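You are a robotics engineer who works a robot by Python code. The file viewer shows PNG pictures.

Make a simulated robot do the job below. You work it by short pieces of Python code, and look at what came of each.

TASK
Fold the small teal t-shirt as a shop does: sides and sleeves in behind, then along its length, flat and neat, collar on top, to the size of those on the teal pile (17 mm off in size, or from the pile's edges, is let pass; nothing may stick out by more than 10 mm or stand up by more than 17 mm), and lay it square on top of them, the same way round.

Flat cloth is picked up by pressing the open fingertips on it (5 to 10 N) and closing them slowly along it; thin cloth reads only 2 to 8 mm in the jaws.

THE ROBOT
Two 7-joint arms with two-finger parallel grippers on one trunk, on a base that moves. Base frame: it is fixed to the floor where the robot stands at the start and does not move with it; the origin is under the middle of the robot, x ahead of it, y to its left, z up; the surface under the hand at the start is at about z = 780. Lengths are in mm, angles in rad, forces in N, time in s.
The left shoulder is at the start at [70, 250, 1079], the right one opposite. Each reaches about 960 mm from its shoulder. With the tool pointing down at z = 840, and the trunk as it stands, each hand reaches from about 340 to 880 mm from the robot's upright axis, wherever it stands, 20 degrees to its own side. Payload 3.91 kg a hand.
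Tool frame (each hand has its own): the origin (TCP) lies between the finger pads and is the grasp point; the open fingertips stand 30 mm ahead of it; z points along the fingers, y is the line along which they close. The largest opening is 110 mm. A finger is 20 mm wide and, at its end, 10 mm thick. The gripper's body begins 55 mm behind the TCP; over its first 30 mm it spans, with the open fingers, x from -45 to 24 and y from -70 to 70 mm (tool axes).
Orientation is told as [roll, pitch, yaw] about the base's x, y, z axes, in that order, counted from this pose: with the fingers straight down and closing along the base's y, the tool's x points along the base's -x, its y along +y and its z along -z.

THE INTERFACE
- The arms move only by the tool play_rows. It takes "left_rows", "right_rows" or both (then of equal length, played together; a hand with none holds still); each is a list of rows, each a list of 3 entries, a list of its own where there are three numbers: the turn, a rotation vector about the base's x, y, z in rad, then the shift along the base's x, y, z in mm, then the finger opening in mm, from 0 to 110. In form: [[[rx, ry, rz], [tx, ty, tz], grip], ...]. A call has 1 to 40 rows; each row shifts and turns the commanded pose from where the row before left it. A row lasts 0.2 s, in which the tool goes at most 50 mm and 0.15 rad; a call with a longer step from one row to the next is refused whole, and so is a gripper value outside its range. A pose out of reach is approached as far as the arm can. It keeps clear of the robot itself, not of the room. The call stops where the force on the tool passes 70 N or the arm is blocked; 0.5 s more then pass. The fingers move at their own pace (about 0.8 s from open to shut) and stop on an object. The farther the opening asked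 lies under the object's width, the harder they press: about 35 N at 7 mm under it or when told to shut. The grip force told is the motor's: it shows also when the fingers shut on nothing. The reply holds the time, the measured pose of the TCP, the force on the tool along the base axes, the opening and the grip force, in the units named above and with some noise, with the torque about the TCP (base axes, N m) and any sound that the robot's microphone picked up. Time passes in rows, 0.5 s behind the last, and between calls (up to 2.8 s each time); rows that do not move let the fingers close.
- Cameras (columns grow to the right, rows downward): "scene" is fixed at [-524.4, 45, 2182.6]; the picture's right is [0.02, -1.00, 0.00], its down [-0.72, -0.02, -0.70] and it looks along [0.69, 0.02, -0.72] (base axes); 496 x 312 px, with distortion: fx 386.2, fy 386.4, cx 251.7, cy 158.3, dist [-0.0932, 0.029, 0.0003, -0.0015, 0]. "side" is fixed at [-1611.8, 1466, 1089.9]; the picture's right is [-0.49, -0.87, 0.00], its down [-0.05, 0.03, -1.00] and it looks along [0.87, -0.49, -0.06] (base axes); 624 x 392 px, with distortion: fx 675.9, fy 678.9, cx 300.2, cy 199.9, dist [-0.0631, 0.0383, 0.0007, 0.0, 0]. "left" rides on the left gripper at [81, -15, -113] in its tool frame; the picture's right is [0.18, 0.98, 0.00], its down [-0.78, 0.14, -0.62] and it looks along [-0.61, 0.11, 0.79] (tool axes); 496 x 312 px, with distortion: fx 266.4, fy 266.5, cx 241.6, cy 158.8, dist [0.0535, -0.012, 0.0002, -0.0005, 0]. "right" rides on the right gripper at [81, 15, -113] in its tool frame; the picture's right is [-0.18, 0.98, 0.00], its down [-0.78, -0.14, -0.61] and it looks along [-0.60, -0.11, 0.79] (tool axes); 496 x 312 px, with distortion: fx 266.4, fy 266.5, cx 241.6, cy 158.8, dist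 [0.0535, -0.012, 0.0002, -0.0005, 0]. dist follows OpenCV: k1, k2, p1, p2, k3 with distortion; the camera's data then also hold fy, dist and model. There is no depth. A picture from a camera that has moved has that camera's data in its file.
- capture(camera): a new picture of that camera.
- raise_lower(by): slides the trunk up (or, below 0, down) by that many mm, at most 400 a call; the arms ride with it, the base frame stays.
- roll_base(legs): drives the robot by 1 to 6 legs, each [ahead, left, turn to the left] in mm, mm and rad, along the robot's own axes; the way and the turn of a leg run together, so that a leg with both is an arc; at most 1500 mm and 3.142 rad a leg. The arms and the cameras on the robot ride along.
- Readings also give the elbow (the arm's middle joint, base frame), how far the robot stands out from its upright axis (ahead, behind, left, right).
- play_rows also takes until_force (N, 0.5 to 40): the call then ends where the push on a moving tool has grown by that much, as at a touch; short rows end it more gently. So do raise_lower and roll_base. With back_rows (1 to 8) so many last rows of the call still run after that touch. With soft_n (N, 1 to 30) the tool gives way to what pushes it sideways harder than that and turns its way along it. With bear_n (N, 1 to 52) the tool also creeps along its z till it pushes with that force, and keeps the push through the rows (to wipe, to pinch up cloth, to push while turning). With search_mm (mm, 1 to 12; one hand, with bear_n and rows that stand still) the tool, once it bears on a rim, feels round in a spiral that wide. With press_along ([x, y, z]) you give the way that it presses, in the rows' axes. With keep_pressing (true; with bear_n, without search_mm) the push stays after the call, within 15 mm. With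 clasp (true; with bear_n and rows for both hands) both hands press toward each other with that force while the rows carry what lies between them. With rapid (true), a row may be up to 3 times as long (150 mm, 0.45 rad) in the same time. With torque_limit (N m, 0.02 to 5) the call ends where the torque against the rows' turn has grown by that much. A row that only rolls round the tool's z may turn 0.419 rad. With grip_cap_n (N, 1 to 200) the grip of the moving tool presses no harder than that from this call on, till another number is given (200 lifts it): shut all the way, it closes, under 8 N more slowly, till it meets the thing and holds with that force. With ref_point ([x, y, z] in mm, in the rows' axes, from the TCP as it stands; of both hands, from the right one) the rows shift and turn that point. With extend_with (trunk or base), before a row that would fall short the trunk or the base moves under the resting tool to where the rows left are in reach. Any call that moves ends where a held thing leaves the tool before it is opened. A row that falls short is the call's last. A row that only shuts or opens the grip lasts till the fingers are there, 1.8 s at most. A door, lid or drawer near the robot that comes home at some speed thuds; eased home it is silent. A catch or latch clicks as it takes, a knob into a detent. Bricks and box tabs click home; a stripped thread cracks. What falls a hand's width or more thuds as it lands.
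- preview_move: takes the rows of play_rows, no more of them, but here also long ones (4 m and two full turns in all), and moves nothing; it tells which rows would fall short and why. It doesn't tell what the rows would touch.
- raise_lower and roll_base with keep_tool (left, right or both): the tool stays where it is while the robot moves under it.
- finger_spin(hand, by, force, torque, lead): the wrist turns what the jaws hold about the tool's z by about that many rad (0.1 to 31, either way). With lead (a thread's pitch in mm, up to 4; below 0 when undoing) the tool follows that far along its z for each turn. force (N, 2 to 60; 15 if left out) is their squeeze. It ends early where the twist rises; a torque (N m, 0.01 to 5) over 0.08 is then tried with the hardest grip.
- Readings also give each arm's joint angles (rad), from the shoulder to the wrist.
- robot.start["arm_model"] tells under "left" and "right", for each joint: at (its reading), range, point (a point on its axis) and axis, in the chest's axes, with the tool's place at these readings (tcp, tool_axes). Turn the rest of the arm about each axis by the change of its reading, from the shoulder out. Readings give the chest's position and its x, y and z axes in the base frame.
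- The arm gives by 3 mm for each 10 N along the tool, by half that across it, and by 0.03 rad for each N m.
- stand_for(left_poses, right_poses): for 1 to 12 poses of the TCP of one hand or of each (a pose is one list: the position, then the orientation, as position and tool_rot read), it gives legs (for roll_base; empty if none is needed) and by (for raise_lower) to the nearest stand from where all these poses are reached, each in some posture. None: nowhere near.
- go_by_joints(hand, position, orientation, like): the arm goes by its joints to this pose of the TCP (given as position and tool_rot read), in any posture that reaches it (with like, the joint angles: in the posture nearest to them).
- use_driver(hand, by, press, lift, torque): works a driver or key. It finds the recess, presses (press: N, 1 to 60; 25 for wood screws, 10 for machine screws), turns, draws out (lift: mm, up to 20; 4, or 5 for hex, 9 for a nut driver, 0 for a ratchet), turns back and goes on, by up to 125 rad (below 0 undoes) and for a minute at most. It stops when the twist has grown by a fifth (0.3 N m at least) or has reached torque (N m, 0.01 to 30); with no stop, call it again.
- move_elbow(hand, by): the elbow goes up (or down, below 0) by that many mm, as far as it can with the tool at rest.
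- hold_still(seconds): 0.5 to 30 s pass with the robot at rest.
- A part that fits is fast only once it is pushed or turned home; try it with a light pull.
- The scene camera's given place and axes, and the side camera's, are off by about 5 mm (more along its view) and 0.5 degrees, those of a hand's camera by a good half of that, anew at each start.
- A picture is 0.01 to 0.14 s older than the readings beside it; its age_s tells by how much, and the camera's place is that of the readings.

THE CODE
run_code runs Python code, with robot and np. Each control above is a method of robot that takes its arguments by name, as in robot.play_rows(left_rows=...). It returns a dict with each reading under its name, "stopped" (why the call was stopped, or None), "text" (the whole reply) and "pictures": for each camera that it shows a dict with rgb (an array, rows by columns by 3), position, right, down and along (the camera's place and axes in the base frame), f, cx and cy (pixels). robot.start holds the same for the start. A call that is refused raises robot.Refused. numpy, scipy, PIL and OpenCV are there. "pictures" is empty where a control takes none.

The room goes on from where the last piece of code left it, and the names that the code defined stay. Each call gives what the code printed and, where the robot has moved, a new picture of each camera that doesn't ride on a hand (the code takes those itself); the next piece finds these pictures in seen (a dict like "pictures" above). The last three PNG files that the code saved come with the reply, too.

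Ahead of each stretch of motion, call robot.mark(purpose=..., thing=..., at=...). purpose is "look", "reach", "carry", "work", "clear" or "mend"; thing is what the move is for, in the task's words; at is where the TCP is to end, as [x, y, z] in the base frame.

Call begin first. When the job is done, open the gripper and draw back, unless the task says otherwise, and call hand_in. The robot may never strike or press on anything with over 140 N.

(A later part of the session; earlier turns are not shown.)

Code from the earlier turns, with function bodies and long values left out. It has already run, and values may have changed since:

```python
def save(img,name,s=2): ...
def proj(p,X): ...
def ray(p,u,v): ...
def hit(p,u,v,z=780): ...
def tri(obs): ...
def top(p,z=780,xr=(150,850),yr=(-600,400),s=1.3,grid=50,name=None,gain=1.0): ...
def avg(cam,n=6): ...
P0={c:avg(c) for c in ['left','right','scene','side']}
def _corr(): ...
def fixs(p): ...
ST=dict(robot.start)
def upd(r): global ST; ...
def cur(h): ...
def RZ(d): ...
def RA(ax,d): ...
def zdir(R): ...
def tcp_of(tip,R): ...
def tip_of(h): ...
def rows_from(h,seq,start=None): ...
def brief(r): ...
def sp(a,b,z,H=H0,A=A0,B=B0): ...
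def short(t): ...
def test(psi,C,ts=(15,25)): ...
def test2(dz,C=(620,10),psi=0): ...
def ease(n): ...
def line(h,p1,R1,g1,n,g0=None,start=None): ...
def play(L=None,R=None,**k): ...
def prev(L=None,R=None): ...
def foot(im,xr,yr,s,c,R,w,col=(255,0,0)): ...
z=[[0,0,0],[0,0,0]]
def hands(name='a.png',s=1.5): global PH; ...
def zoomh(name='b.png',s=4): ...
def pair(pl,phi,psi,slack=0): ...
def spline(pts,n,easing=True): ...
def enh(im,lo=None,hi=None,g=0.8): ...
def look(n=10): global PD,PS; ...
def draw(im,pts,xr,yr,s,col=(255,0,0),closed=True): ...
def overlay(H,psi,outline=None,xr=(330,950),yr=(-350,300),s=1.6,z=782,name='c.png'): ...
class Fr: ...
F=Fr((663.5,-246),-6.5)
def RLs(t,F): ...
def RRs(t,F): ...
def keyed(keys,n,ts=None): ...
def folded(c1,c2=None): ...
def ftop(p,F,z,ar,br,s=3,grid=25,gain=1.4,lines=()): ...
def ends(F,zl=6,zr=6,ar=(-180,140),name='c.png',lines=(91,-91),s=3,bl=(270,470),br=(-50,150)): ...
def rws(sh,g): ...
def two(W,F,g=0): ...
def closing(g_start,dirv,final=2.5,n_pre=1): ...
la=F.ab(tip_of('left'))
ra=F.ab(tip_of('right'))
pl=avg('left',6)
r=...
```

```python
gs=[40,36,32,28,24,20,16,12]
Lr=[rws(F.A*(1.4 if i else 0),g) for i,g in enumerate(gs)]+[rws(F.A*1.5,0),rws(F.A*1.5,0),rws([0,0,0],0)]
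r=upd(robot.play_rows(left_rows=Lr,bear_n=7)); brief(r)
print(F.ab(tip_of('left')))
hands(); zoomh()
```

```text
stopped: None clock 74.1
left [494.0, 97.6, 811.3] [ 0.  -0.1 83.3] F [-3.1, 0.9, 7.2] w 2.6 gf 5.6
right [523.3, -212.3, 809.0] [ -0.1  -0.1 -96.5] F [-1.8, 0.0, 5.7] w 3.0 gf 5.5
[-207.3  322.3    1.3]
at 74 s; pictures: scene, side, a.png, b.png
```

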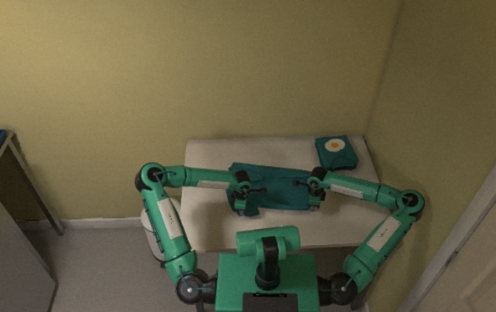

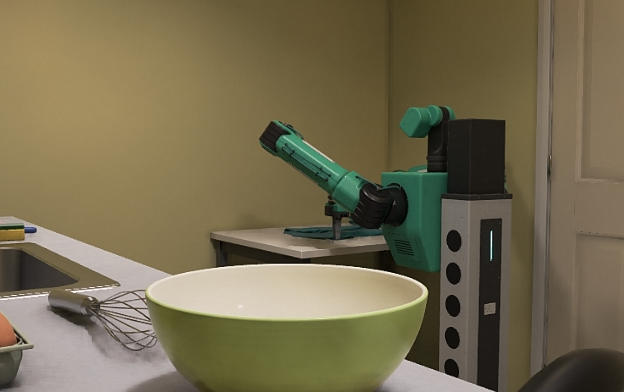

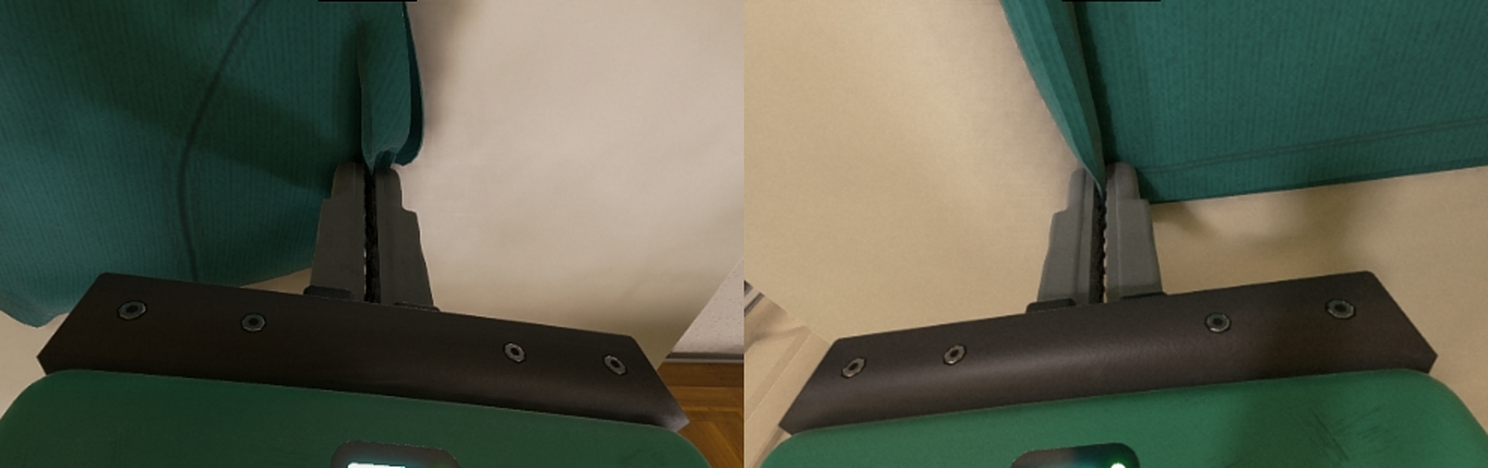

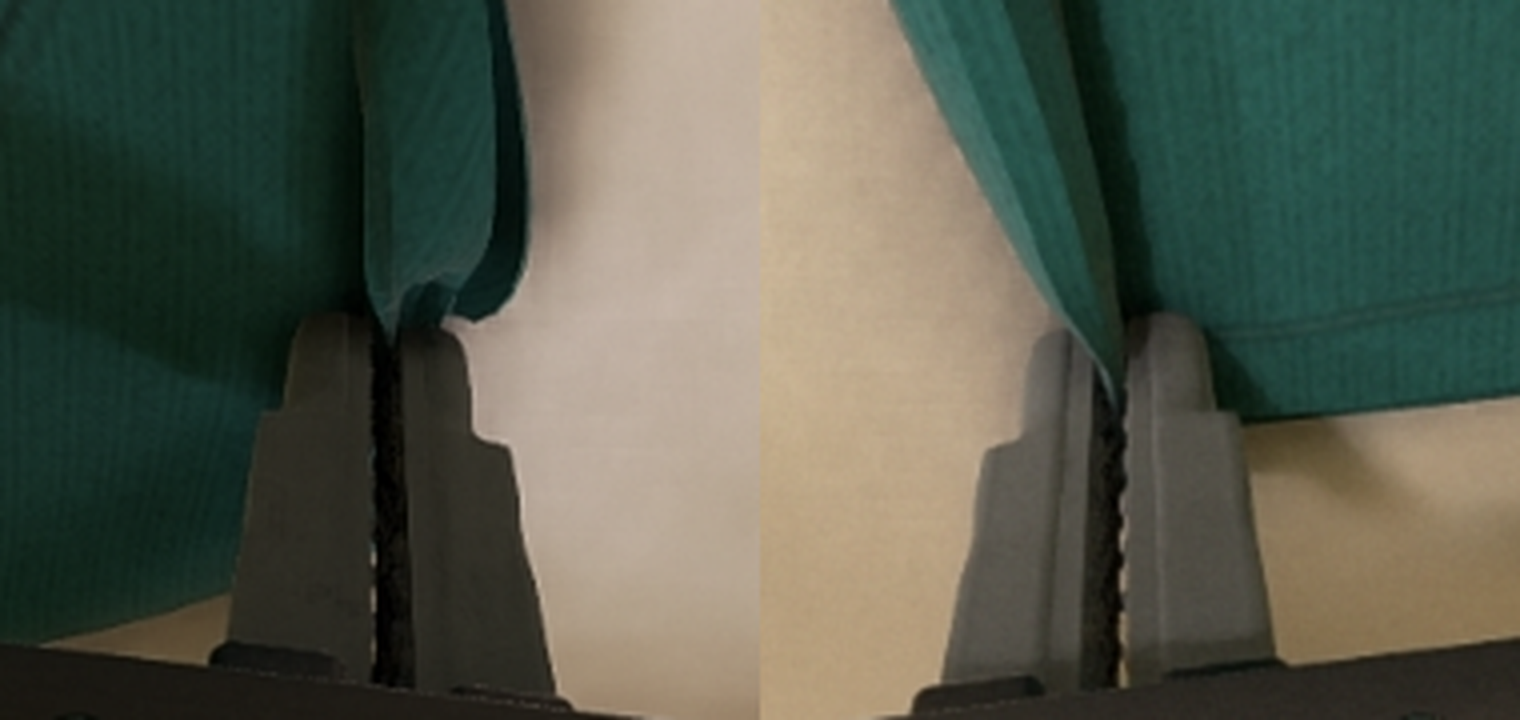

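```python
robot.mark(purpose='work',thing='small teal t-shirt (fold the near side and sleeve in behind)',at=np.round(F.p(20,326,42)).tolist())
la=F.ab(tip_of('left')); ra=F.ab(tip_of('right'))
K=[[*la,0,*ra,0],[-190,323,34,0,-139,17,13,0],[-148,324,68,0,-124,16,28,0],[-102,325,88,0,-103,15,38,0],[-58,325,66,0,-78,15,32,0],[-18,325,42,0,-61,15,24,0],[6,325,30,0,-53,15,19,0]]
L,R=two(keyed(K,17),F)
if prev(L,R): r=play(L,R)
hands(); look(); ends(F,ar=(-150,130))
```

```text
every row is in reach
stopped: None clock 77.8
left [707.9, 75.9, 837.0] [ 0.   0.4 83.3] F [0.0, -0.3, 0.1] w 2.6 gf 5.3
right [612.6, -225.6, 826.0] [  0.1   0.1 -96.4] F [0.0, 0.3, -0.1] w 3.0 gf 5.2
at 78 s; pictures: scene, side, a.png, b.png, c.png
```

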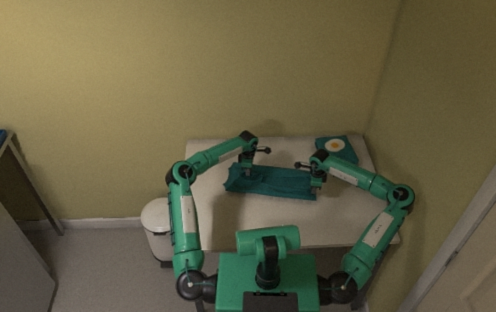

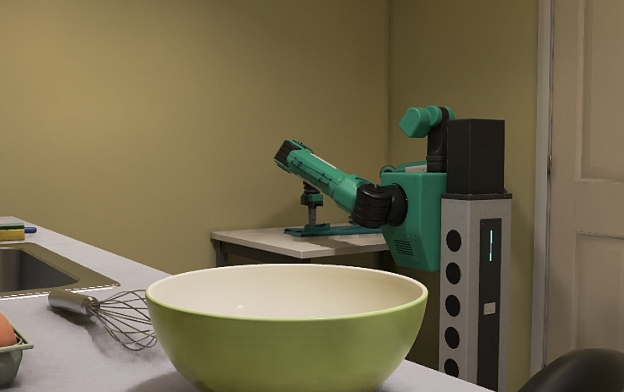

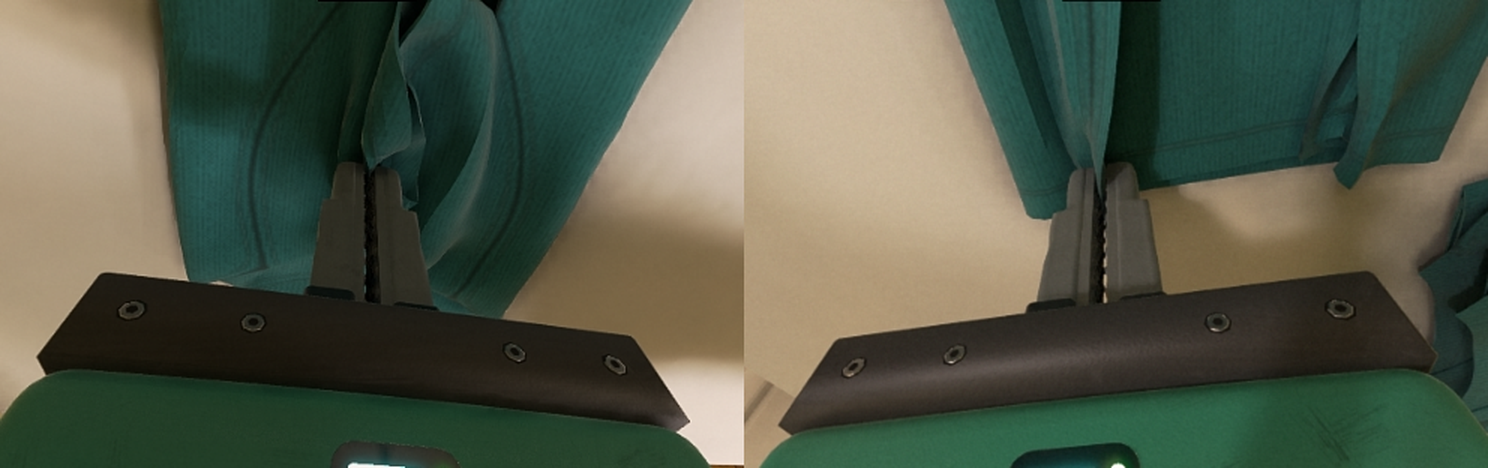

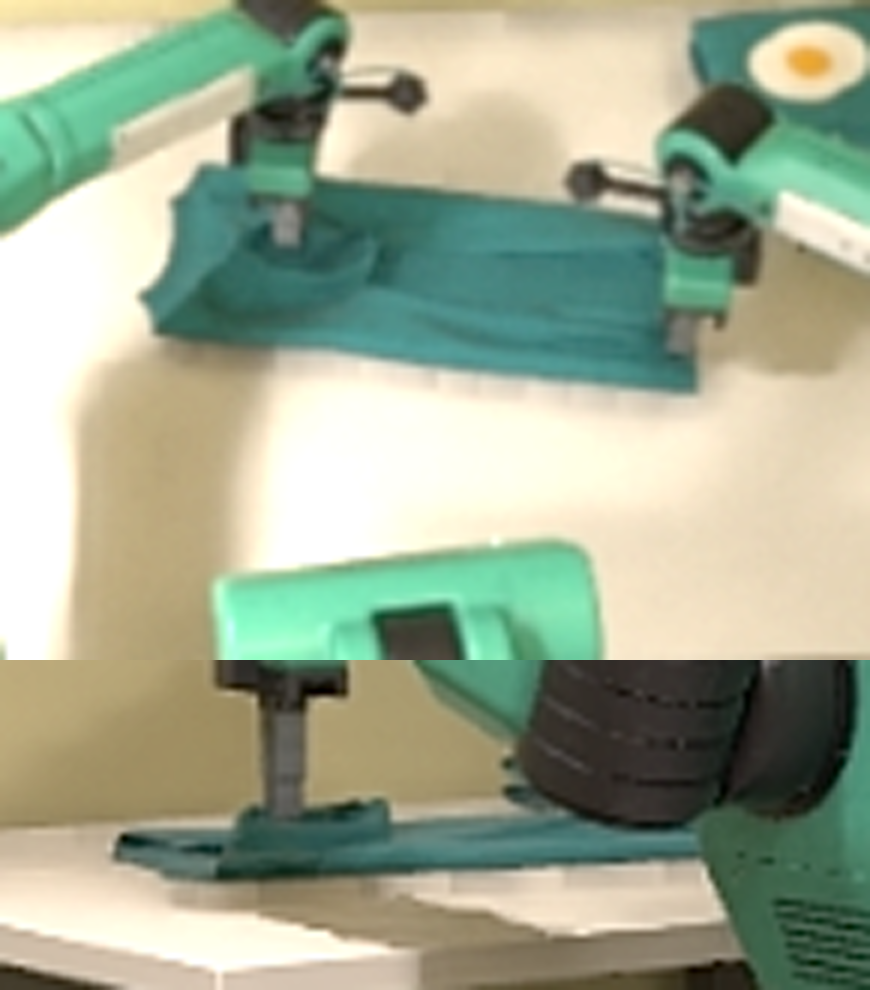

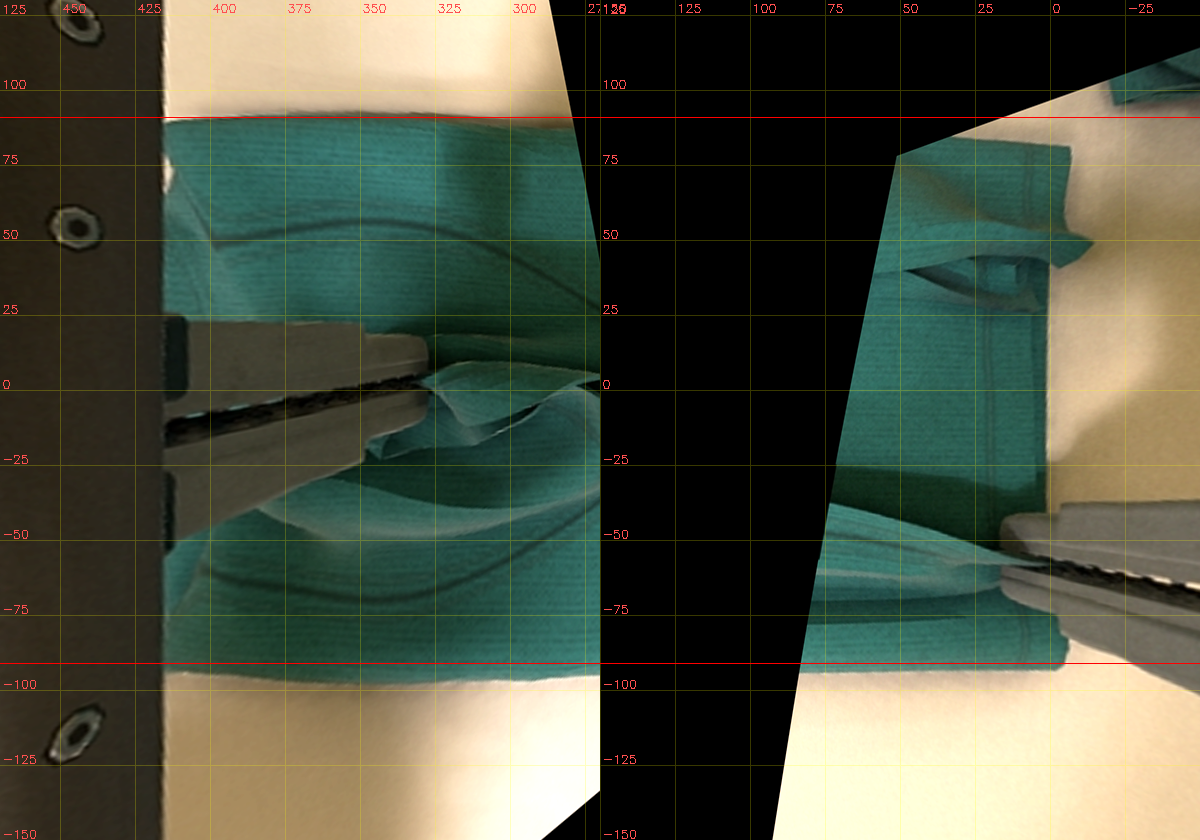

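```python
la=F.ab(tip_of('left')); ra=F.ab(tip_of('right'))
K=[[*la,0,*ra,0],[20,326,24,-4,-50,15,12,-4],[28,326,17,-8,-48,15,8,-8]]
L,R=two(keyed(K,5),F); r=play(L,R)
hands(); look(); ends(F,ar=(-150,130))
```

```text
stopped: None clock 79.2
left [732.4, 73.9, 826.9] [ 8.1 -0.3 83.8] F [-0.1, -0.2, 0.4] w 2.6 gf 6.2
right [622.5, -226.2, 818.5] [ -8.    0.  -96.5] F [0.0, 0.3, 0.1] w 3.3 gf 5.4
at 79 s; pictures: scene, side, a.png, b.png, c.png
```

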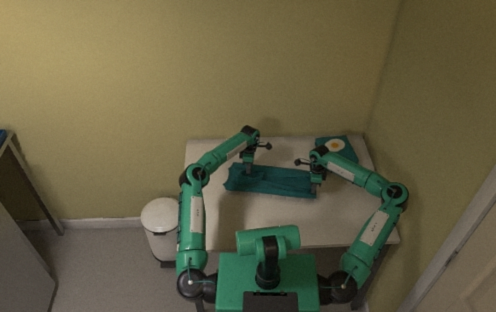

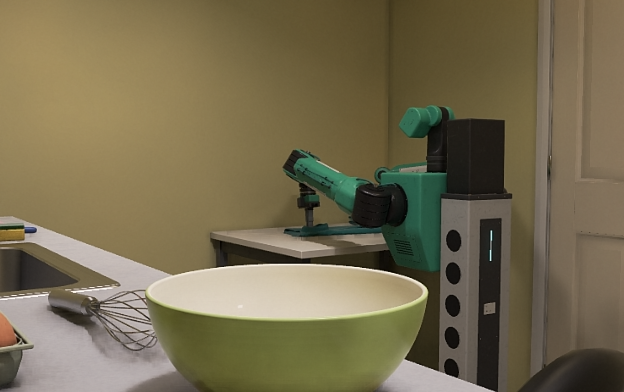

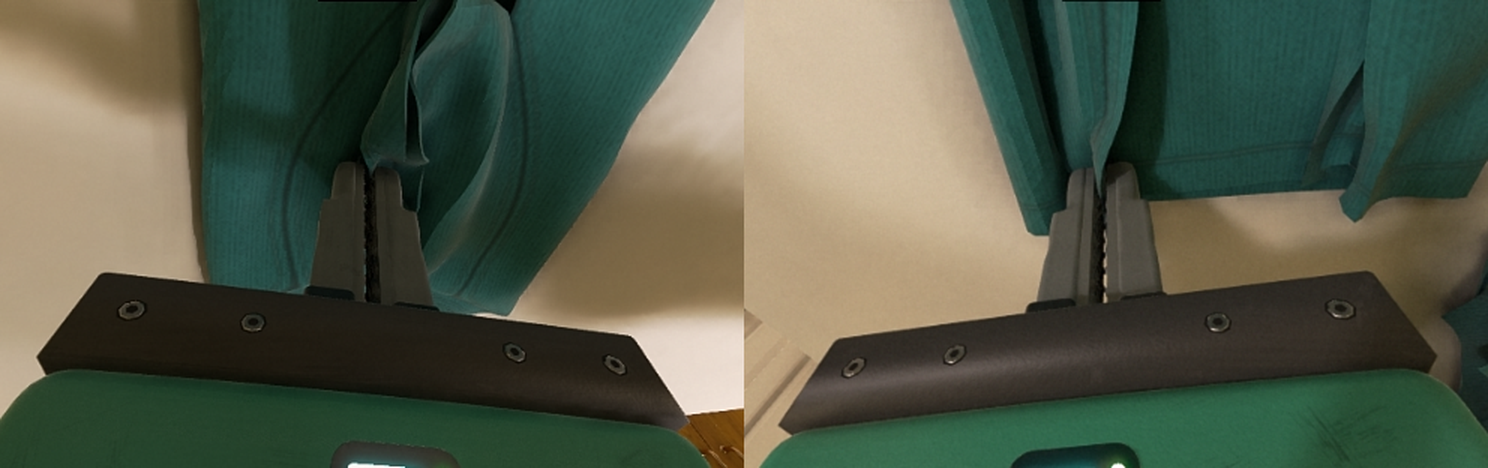

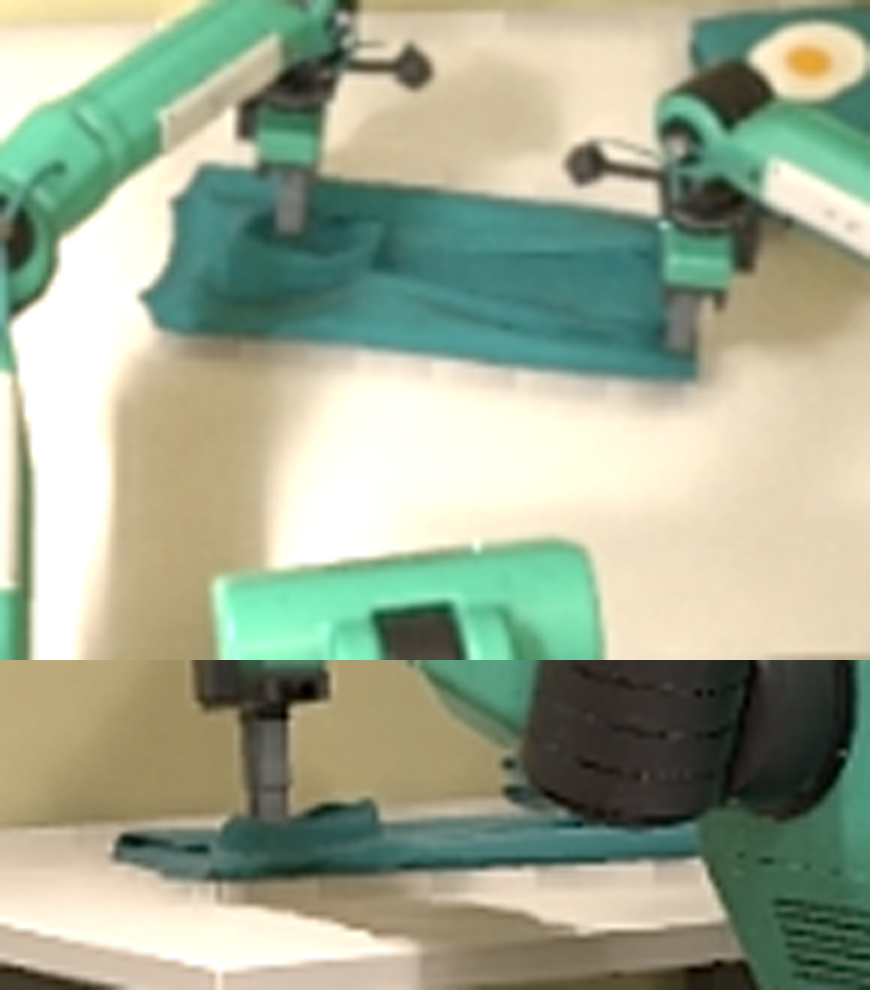

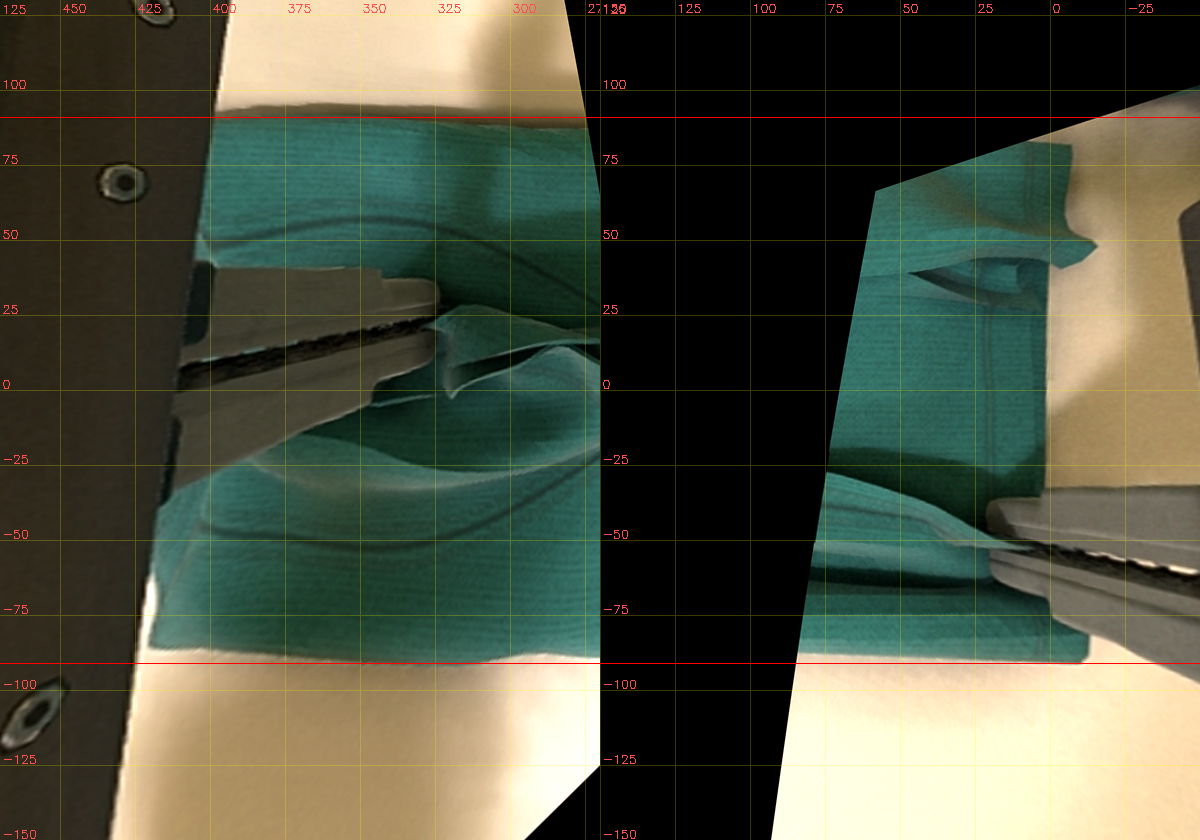

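```python
robot.mark(purpose='clear',thing='small teal t-shirt (let go of the near side)',at=np.round(F.p(45,320,120)).tolist())
la=F.ab(tip_of('left')); ra=F.ab(tip_of('right')); print(la,ra)
seq=[ # left a,b,z,tilt, right a,b,z,tilt, grip
 [la[0]+3,326,17,-8, ra[0]+3,15,8,-8, 16],
 [la[0]+6,326,17,-8, ra[0]+6,15,8,-8, 16],
 [la[0]+8,326,24,-8, ra[0]+8,15,15,-8, 16],
 [la[0]+20,326,24,-6, ra[0]+18,15,14,-6, 16],
 [la[0]+32,326,21,-4, ra[0]+28,15,11,-4, 16],
 [la[0]+42,326,20,-2, ra[0]+35,15,10,-2, 16],
 [la[0]+44,325,34,0, ra[0]+37,16,24,0, 16],
 [la[0]+38,320,62,0, ra[0]+34,20,52,0, 16],
 [la[0]+26,312,90,0, ra[0]+36,28,80,0, 16],
 [la[0]+12,302,110,0, ra[0]+40,36,100,0, 16]]
L,R=two(np.array(seq),F,16); r=play(L,R)
hands(); look(); ends(F,ar=(-150,130),bl=(230,470),br=(-50,150),zl=8)
```

```text
[ 28.  325.8  17.2] [-47.2  15.    8.8]
stopped: None clock 81.8
left [737.3, 49.7, 919.5] [-0.1  0.1 83.3] F [-0.1, 0.3, 0.0] w 15.5 gf 0.1
right [660.3, -209.0, 909.6] [  0.    0.2 -96.5] F [0.0, 0.2, -0.1] w 16.3 gf 0.1
at 82 s; pictures: scene, side, a.png, b.png, c.png
```

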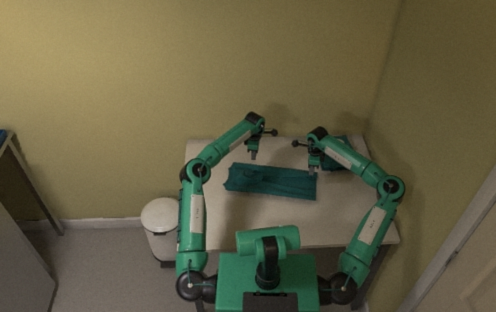

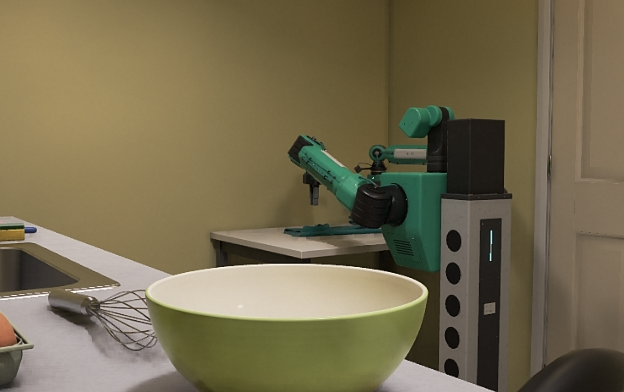

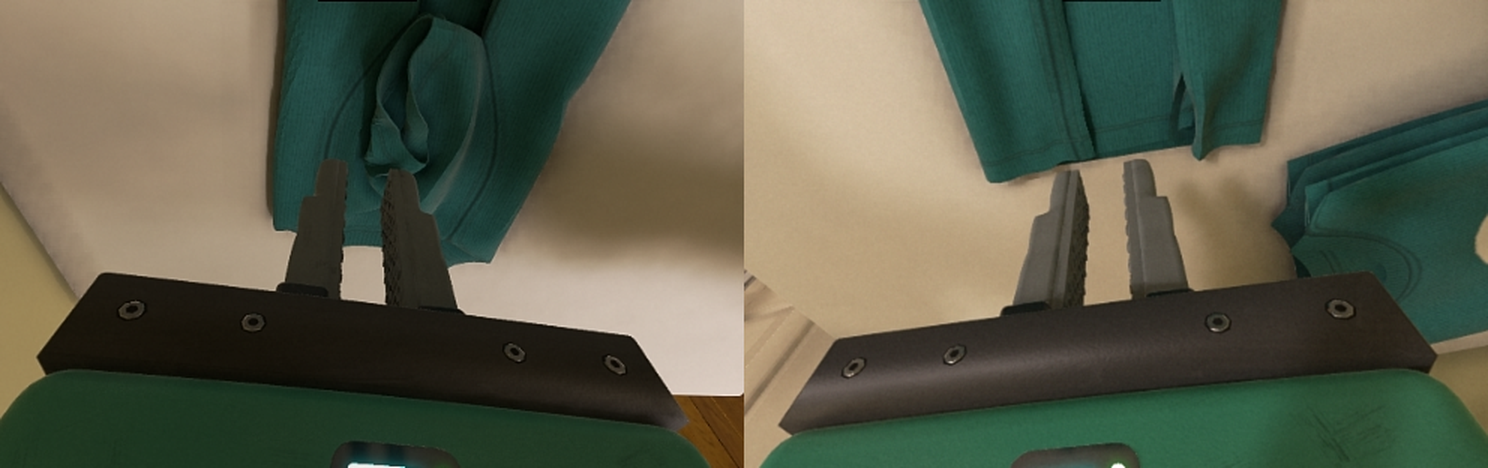

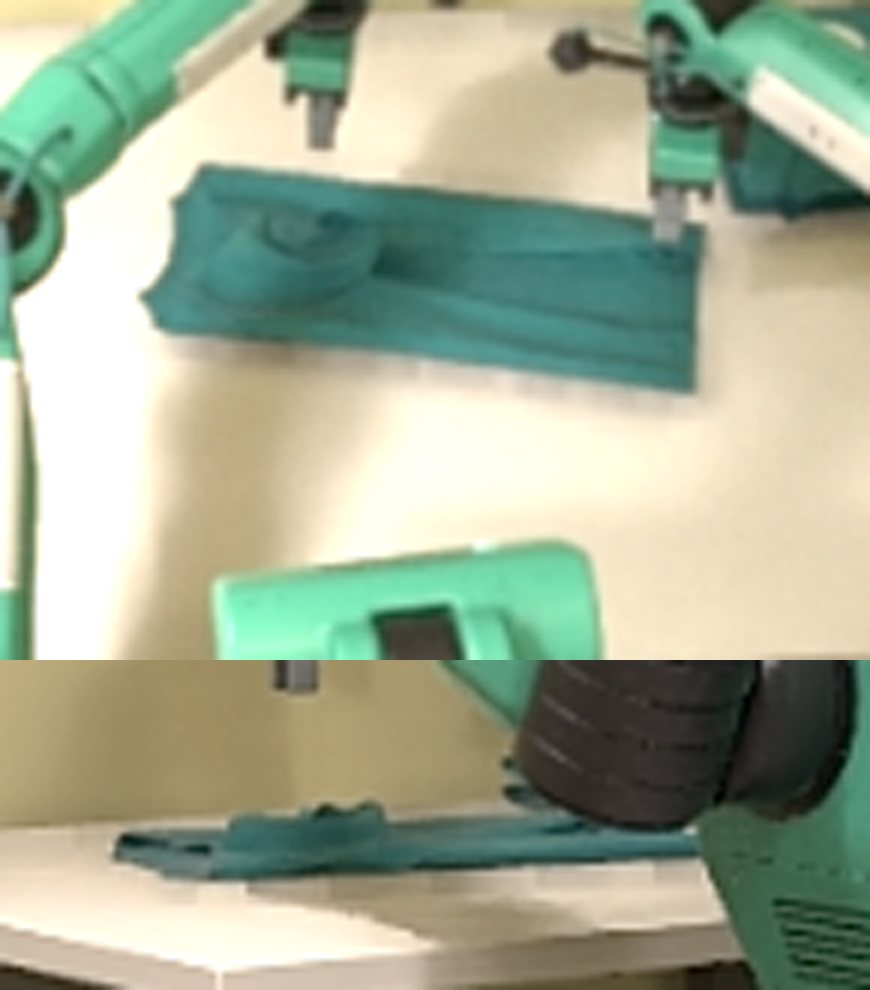

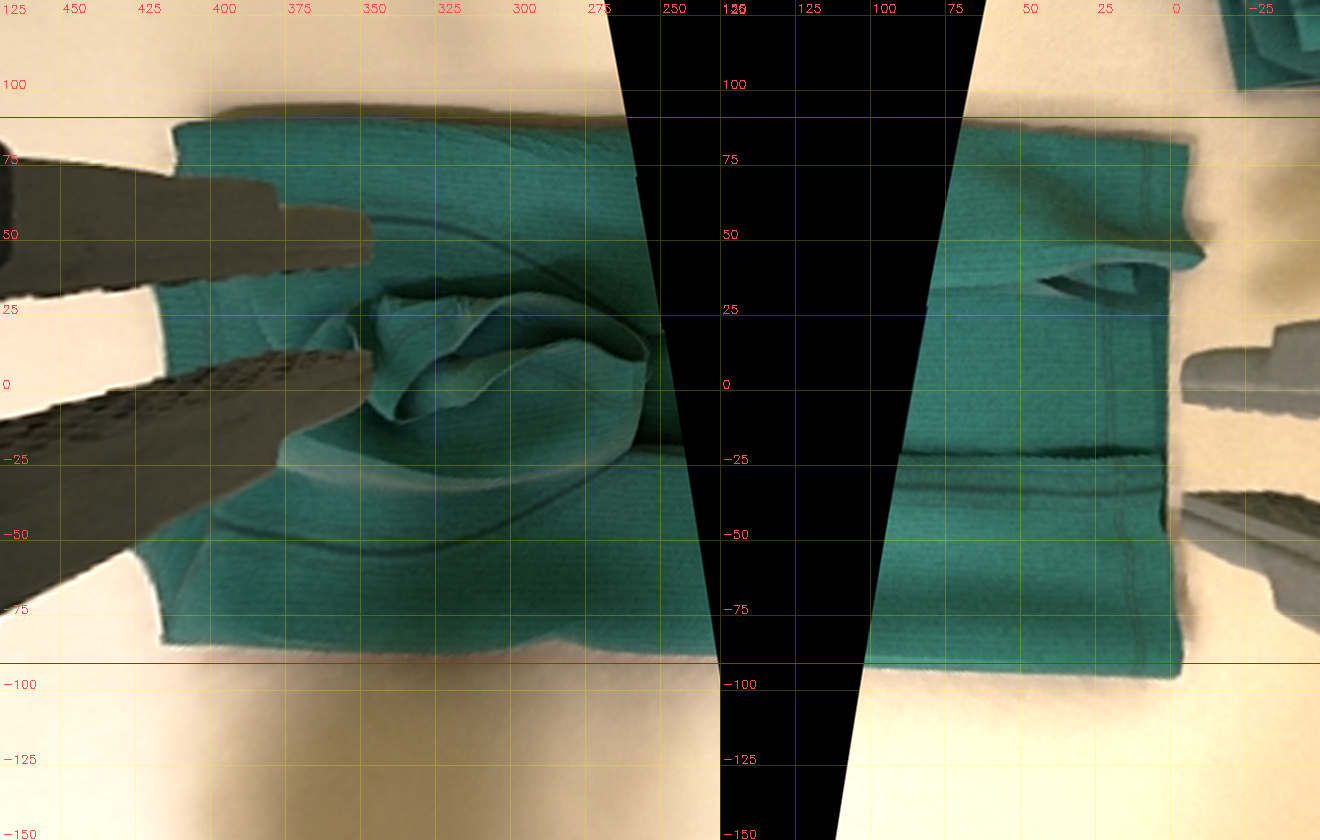

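```python
def RB(h,F,out=0,tb=0):
    # fingers close along b, camera on the +a side; out: wrist leans outward (deg); tb>0: fingers point toward +b
    sg=-1 if h=='left' else 1
    return RZ(F.psi)*RA([1,0,0],tb)*RA([0,1,0],sg*out)*RZ(180)
print(zdir(RB('left',F,10,0)),zdir(RB('right',F,10,20)))
def P_(h,F,a,b,zz,out=0,tb=0,g=0):
    S=RB(h,F,out,tb); return (tcp_of(F.p(a,b,zz),S),S,g)
for out in (0,6,10,14):
    L=[P_('left',F,-60,300,40,0,0,40),P_('left',F,68,300,14,0,0,40),P_('left',F,-72,150,80,out,0,40),P_('left',F,-72,31,3,out,0,40),P_('left',F,-72,220,170,out,0,0),P_('left',F,-68,390,25,out,-35,0),P_('left',F,-68,235,8,out,10,40)]
    R=[P_('right',F,64,31,90,0,0,40),P_('right',F,64,31,90,out,0,40),P_('right',F,64,31,80,out,0,40),P_('right',F,64,31,3,out,0,40),P_('right',F,66,220,170,out,0,0),P_('right',F,68,390,25,out,-35,0),P_('right',F,68,235,8,out,10,40)]
    print(out,end=' '); prev(L,R)
print(ST['left_joint angles'],ST['right_joint angles'],ST['left_elbow'],ST['right_elbow'])
```

```text
[ 0.17253194 -0.01965753 -0.98480775] [-0.13440237  0.35431647 -0.92541658]
0 right hand would fall short: row 6, 7 (row 6: the arm would meet the other arm; short by 197.0 mm and 0.506 rad; the last pose is in reach with the trunk moved by 50.0 mm)
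6 right hand would fall short: row 5, 6, 7 (row 5: the arm would meet the other arm; short by 4.0 mm and 0.0 rad; the last pose is in reach with the trunk moved by 50.0 mm)
10 right hand would fall short: row 5, 6, 7 (row 5: the arm is stretched; short by 30.0 mm and 0.0 rad)
14 right hand would fall short: row 5, 6, 7 (row 5: joint 6 at its end (1 is at the shoulder); short by 62.0 mm and 0.0 rad)
[2.021, 0.096, -2.035, 0.885, -0.97, 1.557, -1.009] [2.049, 0.585, -1.901, 1.426, -1.175, 1.574, -0.682] [434.1, 271.0, 1105.0] [378.0, -454.9, 1092.0]
at 82 s; pictures: scene, side
```

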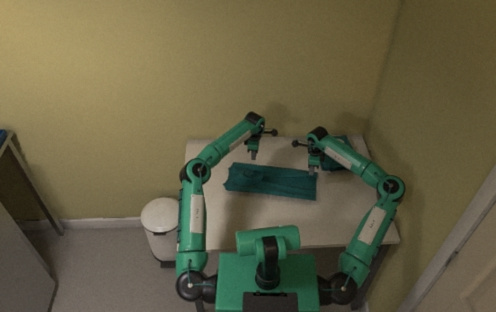

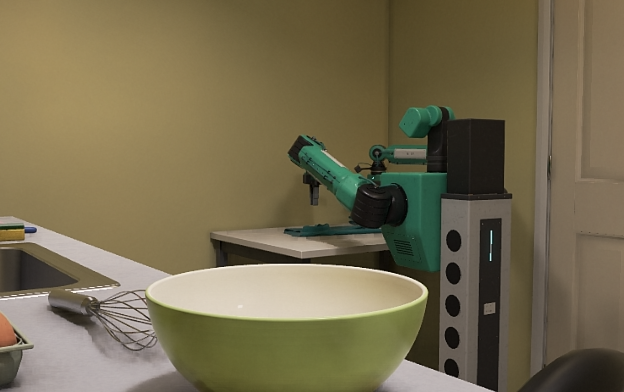

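```python
sc=fixs(P0['scene']); sd=P0['side']
def vplane(p,uvs):
    d=[ray(p,*q) for q in uvs]; h=np.mean([x[:2]/np.linalg.norm(x[:2]) for x in d],0); return p['position'][:2],h/np.linalg.norm(h)
o1,h1=vplane(sc,[(404,2),(385,65),(366,125)]); o2,h2=vplane(sd,[(388.5,20),(388.5,100)])
t=np.linalg.solve(np.c_[h1,-h2],o2-o1); print('room corner',o1+t[0]*h1)
save(enh(PS['rgb'][100:312,300:496],hi=130),'a.png',5)
def moved(seq,base,dz=0):
    Ri=RZ(-base[2]); return [(Ri.apply(np.array(p)-[base[0],base[1],0])-[0,0,dz],Ri*S,g) for p,S,g in seq]
def foldseq(out,tb):
    L=[P_('left',F,-72,150,80,out,0,40),P_('left',F,-72,31,3,out,0,40),P_('left',F,-72,130,105,out,0,0),P_('left',F,-72,220,170,out,tb/3,0),P_('left',F,-68,390,25,out,tb,0),P_('left',F,-68,330,80,out,0,40),P_('left',F,-68,235,8,out,10,40)]
    R=[P_('right',F,64,31,80,out,0,40),P_('right',F,64,31,3,out,0,40),P_('right',F,64,130,105,out,0,0),P_('right',F,66,220,170,out,tb/3,0),P_('right',F,68,390,25,out,tb,0),P_('right',F,68,330,80,out,0,40),P_('right',F,68,235,8,out,10,40)]
    return L,R
for base in [(120,0,0),(120,60,0),(100,0,15),(100,-40,20)]:
  for out,tb in [(6,-30),(10,-30),(6,-10)]:
    L,R=foldseq(out,tb); print(base,out,tb,end=' '); prev(moved(L,base),moved(R,base))
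```

```text
room corner [1133.22011625 -595.51492349]
(120, 0, 0) 6 -30 right hand would fall short: row 5, 6 (row 5: the arm would meet the robot's body; short by 63.0 mm and 0.087 rad)
(120, 0, 0) 10 -30 right hand would fall short: row 5, 6 (row 5: joint 2, 6 at its end (1 is at the shoulder); short by 66.0 mm and 0.105 rad)
(120, 0, 0) 6 -10 every row is in reach
(120, 60, 0) 6 -30 every row is in reach
(120, 60, 0) 10 -30 right hand would fall short: row 5 (row 5: joint 2, 6 at its end (1 is at the shoulder); short by 9.0 mm and 0.017 rad)
(120, 60, 0) 6 -10 every row is in reach
(100, 0, 15) 6 -30 left hand would fall short: row 2 (row 2: the arm would meet the robot's body; short by 34.0 mm and 0.0 rad)
(100, 0, 15) 10 -30 left hand would fall short: row 2 (row 2: joint 2 at its end (1 is at the shoulder); short by 21.0 mm and 0.0 rad)
(100, 0, 15) 6 -10 left hand would fall short: row 2 (row 2: the arm would meet the robot's body; short by 34.0 mm and 0.0 rad)
(100, -40, 20) 6 -30 left hand would fall short: row 2 (row 2: joint 2 at its end (1 is at the shoulder); short by 24.0 mm and 0.0 rad)
(100, -40, 20) 10 -30 left hand would fall short: row 2 (row 2: joint 2 at its end (1 is at the shoulder); short by 22.0 mm and 0.0 rad)
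(100, -40, 20) 6 -10 left hand would fall short: row 2 (row 2: joint 2 at its end (1 is at the shoulder); short by 24.0 mm and 0.0 rad)
at 82 s; pictures: scene, side, a.png
```

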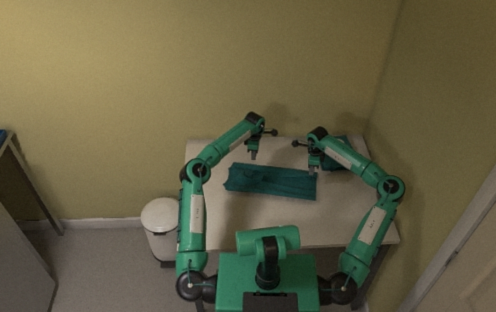

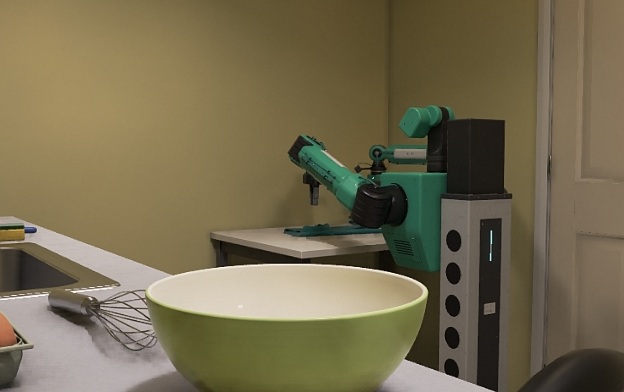

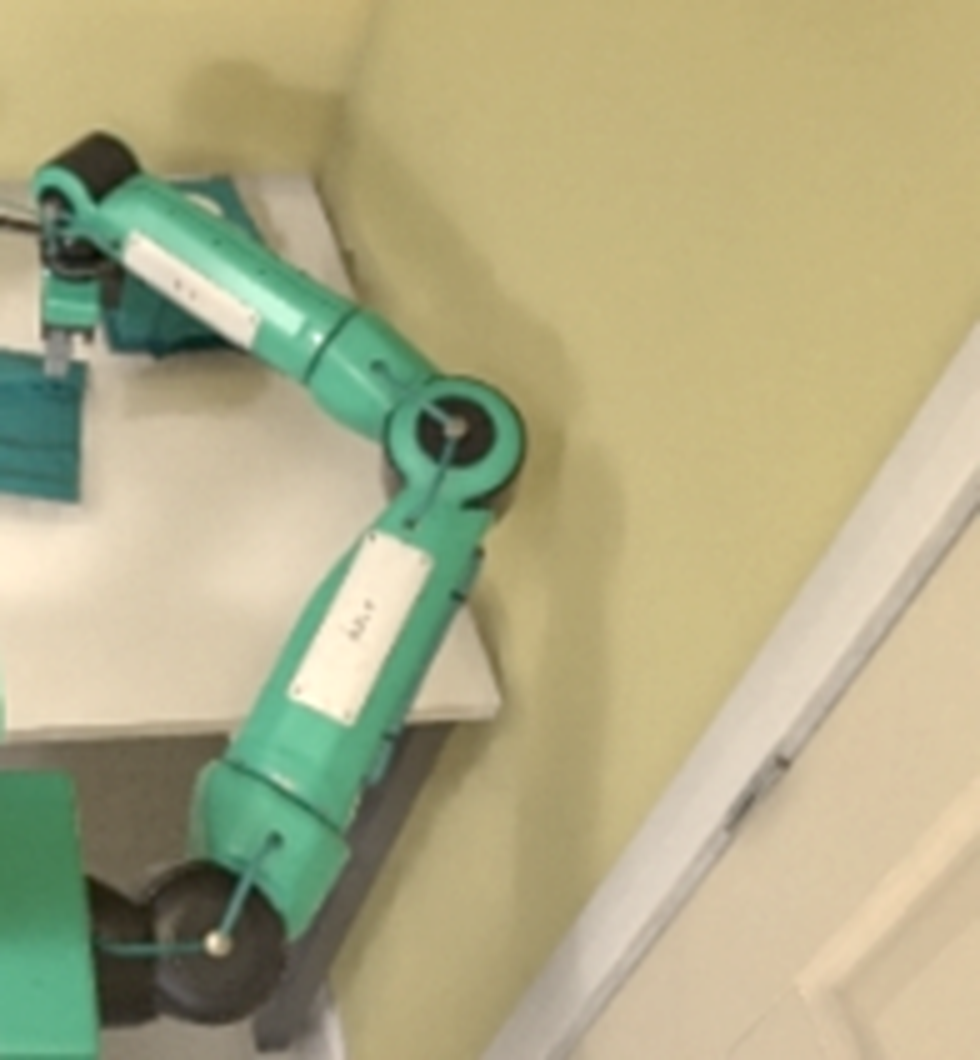

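```python
print('chest corner',tri([(fixs(PS),221,254),(PD,381.5,173.5)]))
robot.mark(purpose='work',thing='small teal t-shirt (stroke the sleeve end flat)',at=np.round(F.p(66,300,44)).tolist())
def P2_(F,a,b,zz,yaw,g):
    S=RZ(F.psi+yaw); return (tcp_of(F.p(a,b,zz),S),S,g)
la=F.ab(tip_of('left')); ra=F.ab(tip_of('right'))
KL=keyed([[*la,90,16],[-20,300,92,130,30],[-62,299,58,168,38],[-60,299,24,180,38]],13)
KR=keyed([[*ra,-90,16],[25,34,104,-125,28],[52,32,104,-160,40],[64,31,100,-180,40]],13)
L=[P2_(F,*w) for w in KL]; R=[P2_(F,*w) for w in KR]
if prev(L,R): r=play(L,R)
hands(); look()
```

```text
chest corner (array([ 144.2641594 ,  159.35363595, 1039.30910889]), [array([-2.5, -2.4]), array([3.3, 1.4])])
every row is in reach
Traceback (most recent call last):
  File "code39", line 10, in <module>
    if prev(L,R): r=play(L,R)
                    ~~~~^^^^^
  File "code8", line 12, in play
    r=upd(robot.play_rows(**a,**k)); brief(r); return r
          ~~~~~~~~~~~~~~~^^^^^^^^^
Refused: row 3 steps farther than a row can; nothing moved
at 82 s; pictures: scene, side
```

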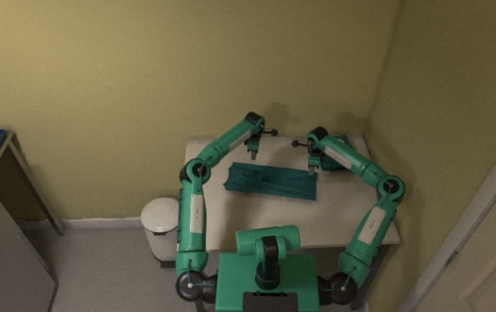

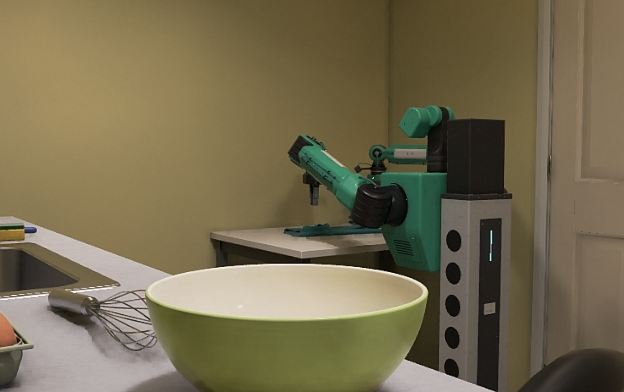

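```python
KL=keyed([[*la,90,16],[-15,300,96,120,28],[-55,299,66,152,38],[-62,299,26,180,38]],15)
KR=keyed([[*ra,-90,16],[25,34,104,-120,28],[52,32,104,-150,40],[64,31,100,-180,40]],15)
L=[P2_(F,*w) for w in KL]; R=[P2_(F,*w) for w in KR]
r=play(L,R)
hands(); look(); ends(F,ar=(-150,130),bl=(200,400),br=(-50,150),zl=14)
```

```text
stopped: None clock 85.3
left [635.8, 58.5, 836.2] [  0.    0.  173.5] F [-0.2, -0.2, 0.0] w 38.5 gf 0.1
right [730.4, -222.8, 909.1] [  0.   -0.2 173.5] F [0.2, 0.0, 0.0] w 40.3 gf 0.0
at 85 s; pictures: scene, side, a.png, b.png, c.png
```

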